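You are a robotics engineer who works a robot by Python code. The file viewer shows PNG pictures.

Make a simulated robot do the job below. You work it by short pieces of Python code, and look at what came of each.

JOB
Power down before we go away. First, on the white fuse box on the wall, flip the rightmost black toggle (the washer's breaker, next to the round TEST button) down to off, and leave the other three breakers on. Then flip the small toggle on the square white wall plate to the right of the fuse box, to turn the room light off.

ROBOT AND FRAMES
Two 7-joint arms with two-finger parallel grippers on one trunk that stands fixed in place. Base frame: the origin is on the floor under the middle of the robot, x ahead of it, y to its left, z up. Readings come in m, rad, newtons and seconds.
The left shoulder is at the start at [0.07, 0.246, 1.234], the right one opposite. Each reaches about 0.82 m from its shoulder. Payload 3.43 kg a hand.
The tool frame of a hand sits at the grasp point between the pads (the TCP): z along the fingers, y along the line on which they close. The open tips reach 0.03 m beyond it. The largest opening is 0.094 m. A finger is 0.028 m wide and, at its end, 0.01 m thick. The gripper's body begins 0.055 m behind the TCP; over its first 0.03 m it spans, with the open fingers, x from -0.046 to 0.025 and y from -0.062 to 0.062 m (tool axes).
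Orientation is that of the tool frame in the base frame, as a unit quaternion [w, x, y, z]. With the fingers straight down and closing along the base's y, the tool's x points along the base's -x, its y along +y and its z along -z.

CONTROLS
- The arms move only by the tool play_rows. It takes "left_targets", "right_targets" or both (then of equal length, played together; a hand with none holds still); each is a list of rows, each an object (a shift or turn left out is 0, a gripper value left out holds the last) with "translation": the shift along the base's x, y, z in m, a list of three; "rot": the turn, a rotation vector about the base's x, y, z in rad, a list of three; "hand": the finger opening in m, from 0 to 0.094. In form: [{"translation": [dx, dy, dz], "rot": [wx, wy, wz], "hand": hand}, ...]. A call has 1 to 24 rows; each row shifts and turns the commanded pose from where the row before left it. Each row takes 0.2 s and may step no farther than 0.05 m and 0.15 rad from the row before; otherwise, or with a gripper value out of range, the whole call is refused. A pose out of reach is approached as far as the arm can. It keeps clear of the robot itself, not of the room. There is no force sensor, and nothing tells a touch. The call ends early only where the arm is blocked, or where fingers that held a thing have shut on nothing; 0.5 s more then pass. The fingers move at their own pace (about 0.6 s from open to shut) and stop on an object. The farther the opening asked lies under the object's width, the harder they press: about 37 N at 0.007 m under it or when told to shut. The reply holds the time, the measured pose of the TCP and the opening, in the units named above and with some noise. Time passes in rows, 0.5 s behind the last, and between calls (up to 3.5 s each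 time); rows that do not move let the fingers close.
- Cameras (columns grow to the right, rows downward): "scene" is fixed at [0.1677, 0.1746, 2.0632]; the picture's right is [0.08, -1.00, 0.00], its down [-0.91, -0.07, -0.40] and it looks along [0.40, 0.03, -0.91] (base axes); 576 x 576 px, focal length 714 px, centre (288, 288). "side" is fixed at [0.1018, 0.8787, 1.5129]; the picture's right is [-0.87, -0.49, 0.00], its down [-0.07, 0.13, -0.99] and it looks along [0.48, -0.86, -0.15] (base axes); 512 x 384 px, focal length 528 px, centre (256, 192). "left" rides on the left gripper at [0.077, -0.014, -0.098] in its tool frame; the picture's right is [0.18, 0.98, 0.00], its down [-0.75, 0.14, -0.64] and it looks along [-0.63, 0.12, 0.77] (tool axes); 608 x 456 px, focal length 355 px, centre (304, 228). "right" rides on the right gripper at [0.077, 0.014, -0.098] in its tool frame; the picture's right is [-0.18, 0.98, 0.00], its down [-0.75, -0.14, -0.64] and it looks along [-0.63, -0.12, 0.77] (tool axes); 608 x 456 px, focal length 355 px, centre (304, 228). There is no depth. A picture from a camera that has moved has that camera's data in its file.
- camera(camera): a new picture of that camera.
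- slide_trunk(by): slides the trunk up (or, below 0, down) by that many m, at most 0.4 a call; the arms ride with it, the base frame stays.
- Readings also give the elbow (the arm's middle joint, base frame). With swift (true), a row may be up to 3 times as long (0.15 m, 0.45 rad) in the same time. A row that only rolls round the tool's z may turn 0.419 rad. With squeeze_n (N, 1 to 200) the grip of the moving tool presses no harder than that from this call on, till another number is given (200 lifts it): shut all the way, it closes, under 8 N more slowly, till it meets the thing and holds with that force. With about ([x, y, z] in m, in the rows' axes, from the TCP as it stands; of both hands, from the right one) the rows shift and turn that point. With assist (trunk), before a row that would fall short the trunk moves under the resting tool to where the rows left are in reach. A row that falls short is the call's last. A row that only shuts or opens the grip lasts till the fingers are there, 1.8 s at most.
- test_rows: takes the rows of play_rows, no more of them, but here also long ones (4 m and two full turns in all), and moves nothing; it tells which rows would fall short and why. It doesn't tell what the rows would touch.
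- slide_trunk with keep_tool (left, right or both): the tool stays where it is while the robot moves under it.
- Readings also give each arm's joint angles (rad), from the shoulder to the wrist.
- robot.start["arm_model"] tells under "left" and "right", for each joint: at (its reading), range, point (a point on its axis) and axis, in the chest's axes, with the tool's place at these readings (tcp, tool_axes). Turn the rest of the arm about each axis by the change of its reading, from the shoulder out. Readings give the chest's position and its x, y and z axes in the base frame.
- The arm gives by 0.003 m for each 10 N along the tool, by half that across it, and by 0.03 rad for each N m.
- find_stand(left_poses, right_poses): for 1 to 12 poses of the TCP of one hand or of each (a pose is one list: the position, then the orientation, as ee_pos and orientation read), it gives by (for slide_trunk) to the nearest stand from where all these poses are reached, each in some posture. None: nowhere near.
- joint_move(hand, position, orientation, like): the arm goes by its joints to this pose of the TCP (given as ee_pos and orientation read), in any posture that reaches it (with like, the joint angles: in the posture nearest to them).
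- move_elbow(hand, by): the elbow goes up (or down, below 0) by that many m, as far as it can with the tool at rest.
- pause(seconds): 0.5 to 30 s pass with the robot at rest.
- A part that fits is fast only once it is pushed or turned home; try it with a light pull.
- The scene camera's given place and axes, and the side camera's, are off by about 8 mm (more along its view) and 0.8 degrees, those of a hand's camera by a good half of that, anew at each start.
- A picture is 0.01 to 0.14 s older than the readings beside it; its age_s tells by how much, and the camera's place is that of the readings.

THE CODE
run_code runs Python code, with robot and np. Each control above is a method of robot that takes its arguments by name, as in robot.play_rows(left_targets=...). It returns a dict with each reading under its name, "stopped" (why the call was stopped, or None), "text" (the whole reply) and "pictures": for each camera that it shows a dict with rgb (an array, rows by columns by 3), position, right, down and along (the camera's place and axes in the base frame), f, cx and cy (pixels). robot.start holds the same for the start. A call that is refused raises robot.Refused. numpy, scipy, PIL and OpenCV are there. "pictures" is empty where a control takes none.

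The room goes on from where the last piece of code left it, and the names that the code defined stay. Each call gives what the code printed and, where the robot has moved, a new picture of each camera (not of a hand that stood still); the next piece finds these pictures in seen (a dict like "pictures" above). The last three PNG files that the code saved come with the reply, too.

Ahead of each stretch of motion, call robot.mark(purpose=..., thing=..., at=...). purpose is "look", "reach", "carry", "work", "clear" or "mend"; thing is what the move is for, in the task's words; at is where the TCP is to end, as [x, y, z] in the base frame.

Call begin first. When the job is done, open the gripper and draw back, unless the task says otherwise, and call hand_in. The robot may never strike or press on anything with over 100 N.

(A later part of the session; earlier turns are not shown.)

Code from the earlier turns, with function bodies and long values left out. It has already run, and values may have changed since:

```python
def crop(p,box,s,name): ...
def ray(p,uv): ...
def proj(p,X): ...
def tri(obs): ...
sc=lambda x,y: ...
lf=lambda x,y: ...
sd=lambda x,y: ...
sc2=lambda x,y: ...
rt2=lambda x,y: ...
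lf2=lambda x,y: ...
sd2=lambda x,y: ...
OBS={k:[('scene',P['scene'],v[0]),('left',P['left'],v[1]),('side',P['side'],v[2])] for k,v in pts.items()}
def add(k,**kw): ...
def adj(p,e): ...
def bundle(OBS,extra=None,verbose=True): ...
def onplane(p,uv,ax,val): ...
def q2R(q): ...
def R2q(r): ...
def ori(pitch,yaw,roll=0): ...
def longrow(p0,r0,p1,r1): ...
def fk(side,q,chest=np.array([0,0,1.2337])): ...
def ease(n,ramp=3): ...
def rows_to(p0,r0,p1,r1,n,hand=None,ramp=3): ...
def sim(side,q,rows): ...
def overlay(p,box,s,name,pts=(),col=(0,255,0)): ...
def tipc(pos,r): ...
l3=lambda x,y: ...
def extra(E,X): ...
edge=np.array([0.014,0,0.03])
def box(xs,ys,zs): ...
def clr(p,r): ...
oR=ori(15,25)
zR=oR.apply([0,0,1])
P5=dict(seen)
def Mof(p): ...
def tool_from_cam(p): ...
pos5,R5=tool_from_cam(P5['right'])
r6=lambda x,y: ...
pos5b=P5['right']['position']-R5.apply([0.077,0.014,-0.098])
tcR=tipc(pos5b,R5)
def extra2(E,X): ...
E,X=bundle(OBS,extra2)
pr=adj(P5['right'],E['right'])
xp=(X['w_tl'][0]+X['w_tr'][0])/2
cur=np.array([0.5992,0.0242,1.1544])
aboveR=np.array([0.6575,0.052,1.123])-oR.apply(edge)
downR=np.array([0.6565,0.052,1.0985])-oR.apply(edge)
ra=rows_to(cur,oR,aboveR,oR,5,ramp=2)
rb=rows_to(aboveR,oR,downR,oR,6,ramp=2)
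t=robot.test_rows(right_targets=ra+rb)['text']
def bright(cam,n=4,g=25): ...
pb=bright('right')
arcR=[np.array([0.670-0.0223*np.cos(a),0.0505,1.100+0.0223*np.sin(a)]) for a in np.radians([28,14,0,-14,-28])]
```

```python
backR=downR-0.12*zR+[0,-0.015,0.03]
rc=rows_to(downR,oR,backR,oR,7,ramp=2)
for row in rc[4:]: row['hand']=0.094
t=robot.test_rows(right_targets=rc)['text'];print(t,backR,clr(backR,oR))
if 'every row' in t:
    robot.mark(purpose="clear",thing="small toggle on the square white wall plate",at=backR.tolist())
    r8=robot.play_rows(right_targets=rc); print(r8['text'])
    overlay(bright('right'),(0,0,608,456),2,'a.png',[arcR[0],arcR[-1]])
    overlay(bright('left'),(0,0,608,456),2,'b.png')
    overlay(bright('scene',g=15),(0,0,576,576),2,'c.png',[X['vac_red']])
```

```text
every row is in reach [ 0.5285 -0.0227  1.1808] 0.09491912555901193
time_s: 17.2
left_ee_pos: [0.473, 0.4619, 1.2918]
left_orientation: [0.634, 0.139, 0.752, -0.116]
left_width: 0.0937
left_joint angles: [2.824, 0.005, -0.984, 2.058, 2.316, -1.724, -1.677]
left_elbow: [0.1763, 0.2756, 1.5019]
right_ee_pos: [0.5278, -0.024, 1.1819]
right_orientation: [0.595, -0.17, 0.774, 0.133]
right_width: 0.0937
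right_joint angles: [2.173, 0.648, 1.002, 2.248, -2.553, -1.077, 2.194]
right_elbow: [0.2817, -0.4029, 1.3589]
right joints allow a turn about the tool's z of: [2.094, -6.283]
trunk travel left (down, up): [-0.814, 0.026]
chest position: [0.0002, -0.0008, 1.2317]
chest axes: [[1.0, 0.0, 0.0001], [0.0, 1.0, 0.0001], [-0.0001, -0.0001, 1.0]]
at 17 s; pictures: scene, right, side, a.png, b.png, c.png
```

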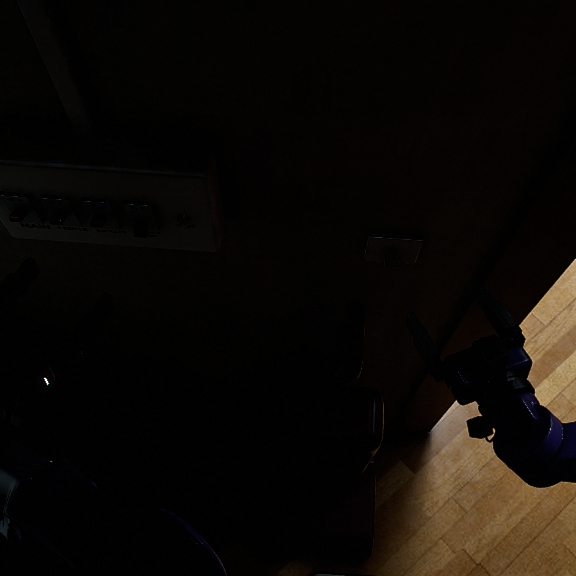

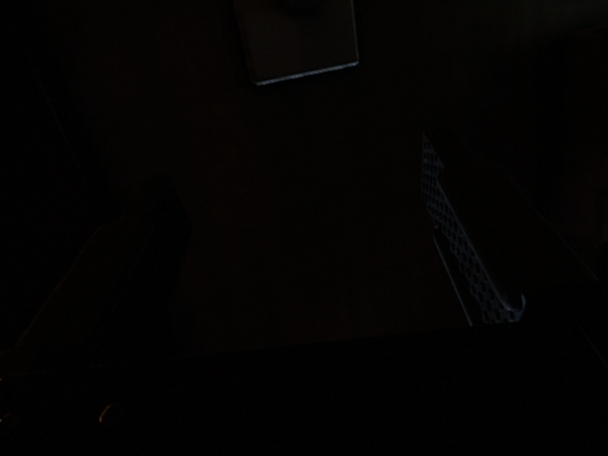

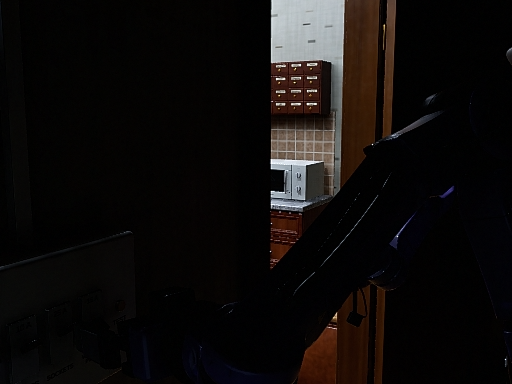

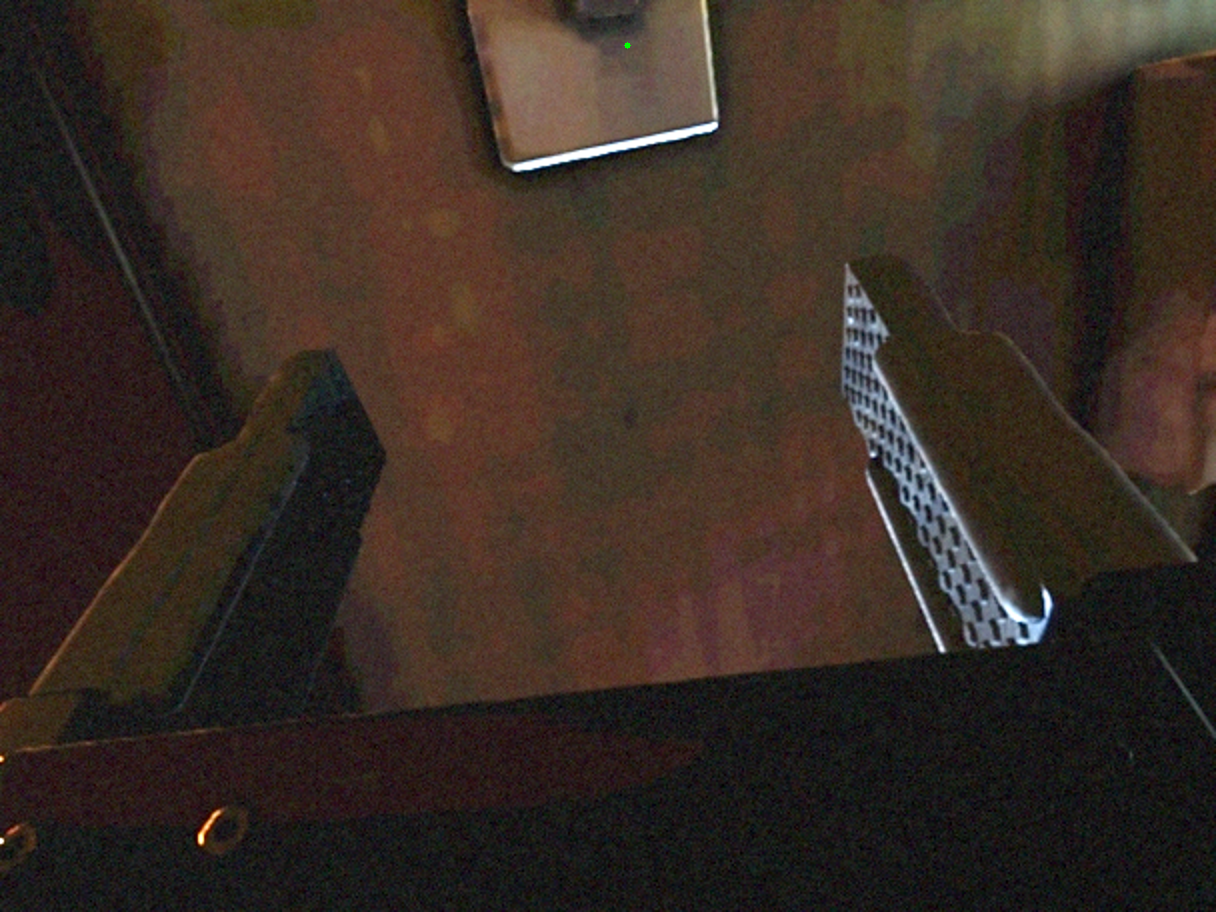

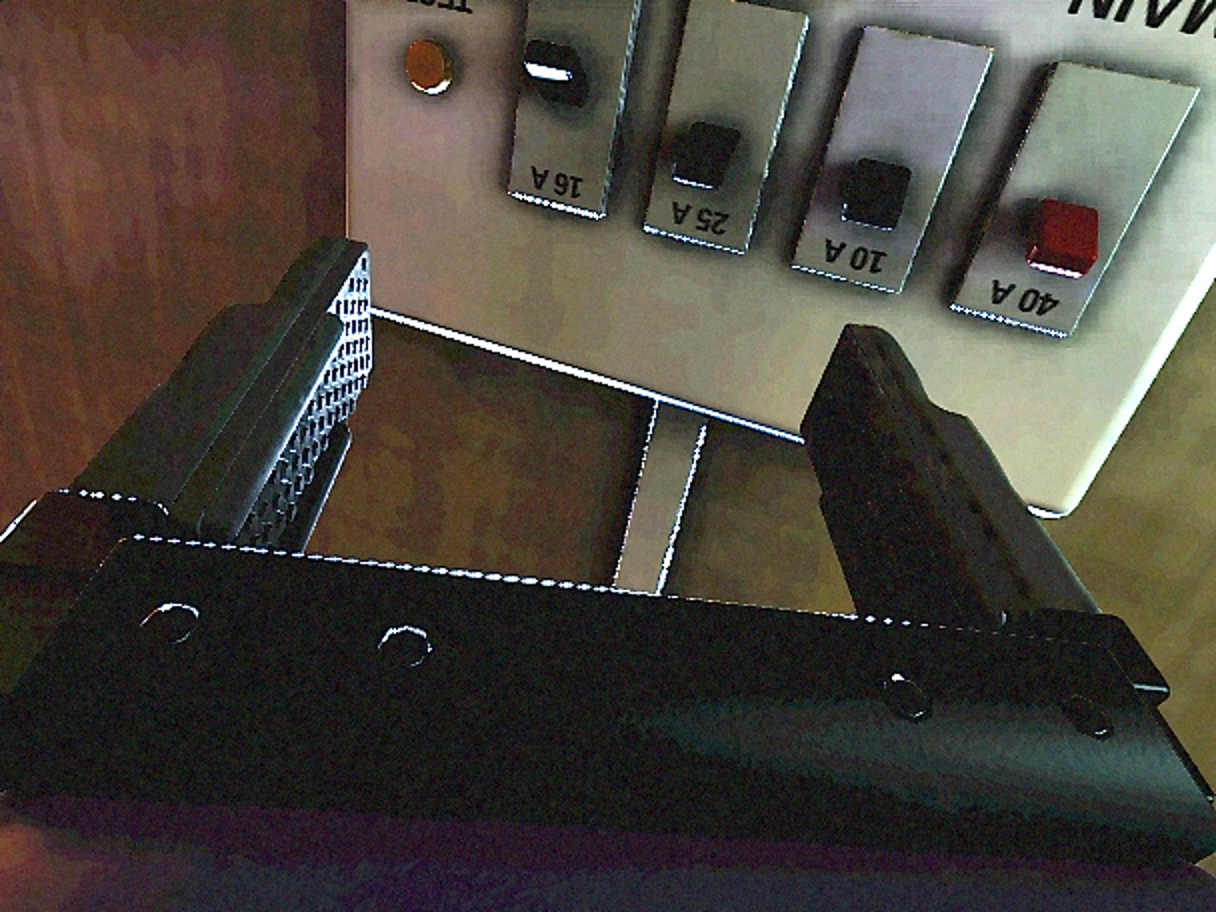

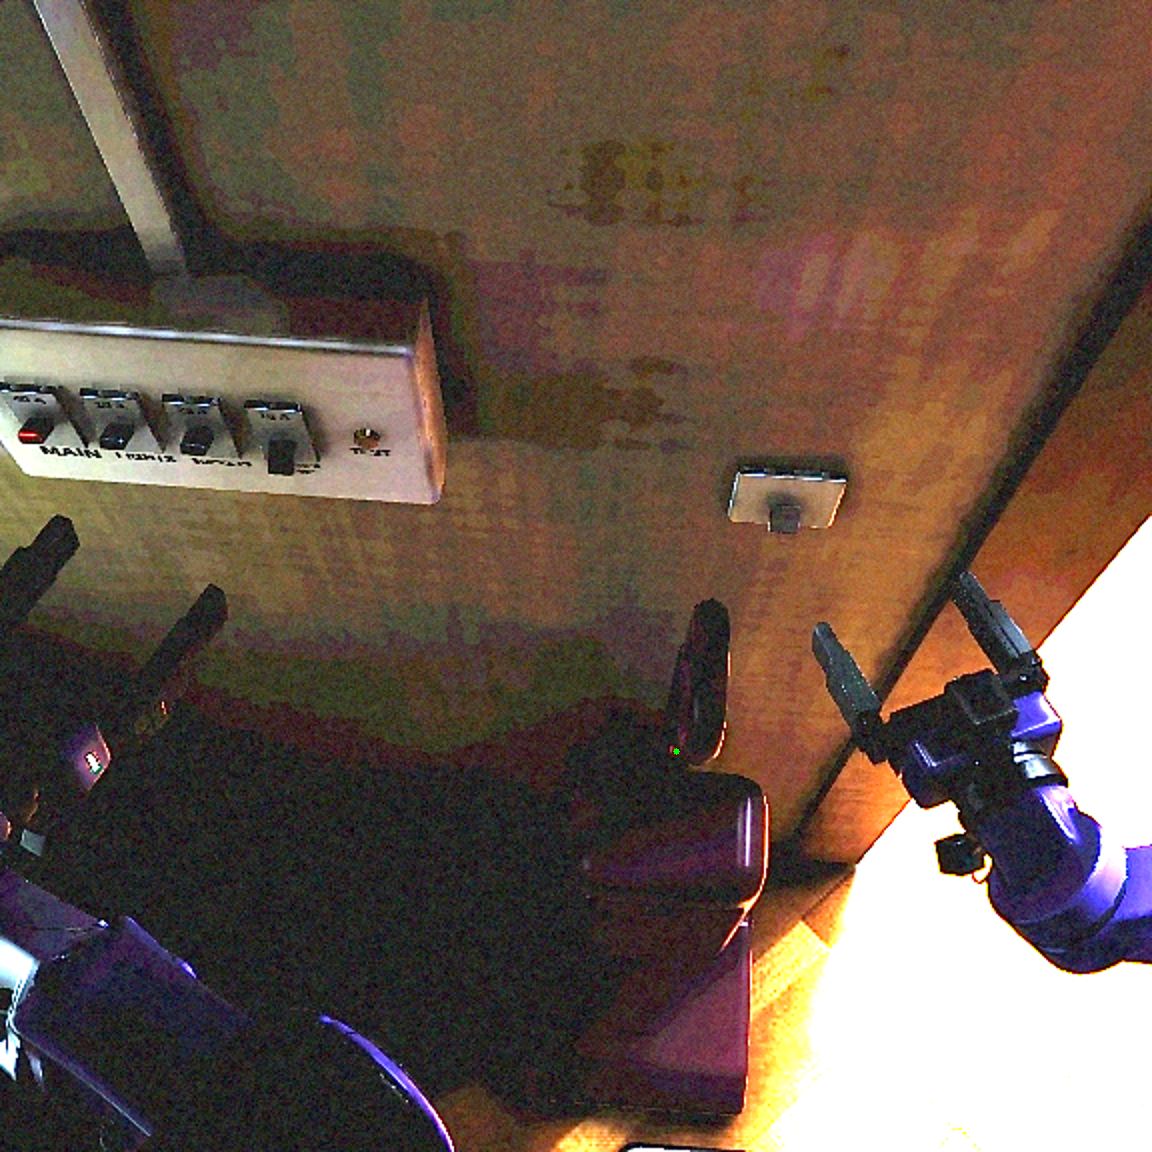

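Request:
hand_in()

```text
Handed in.
```

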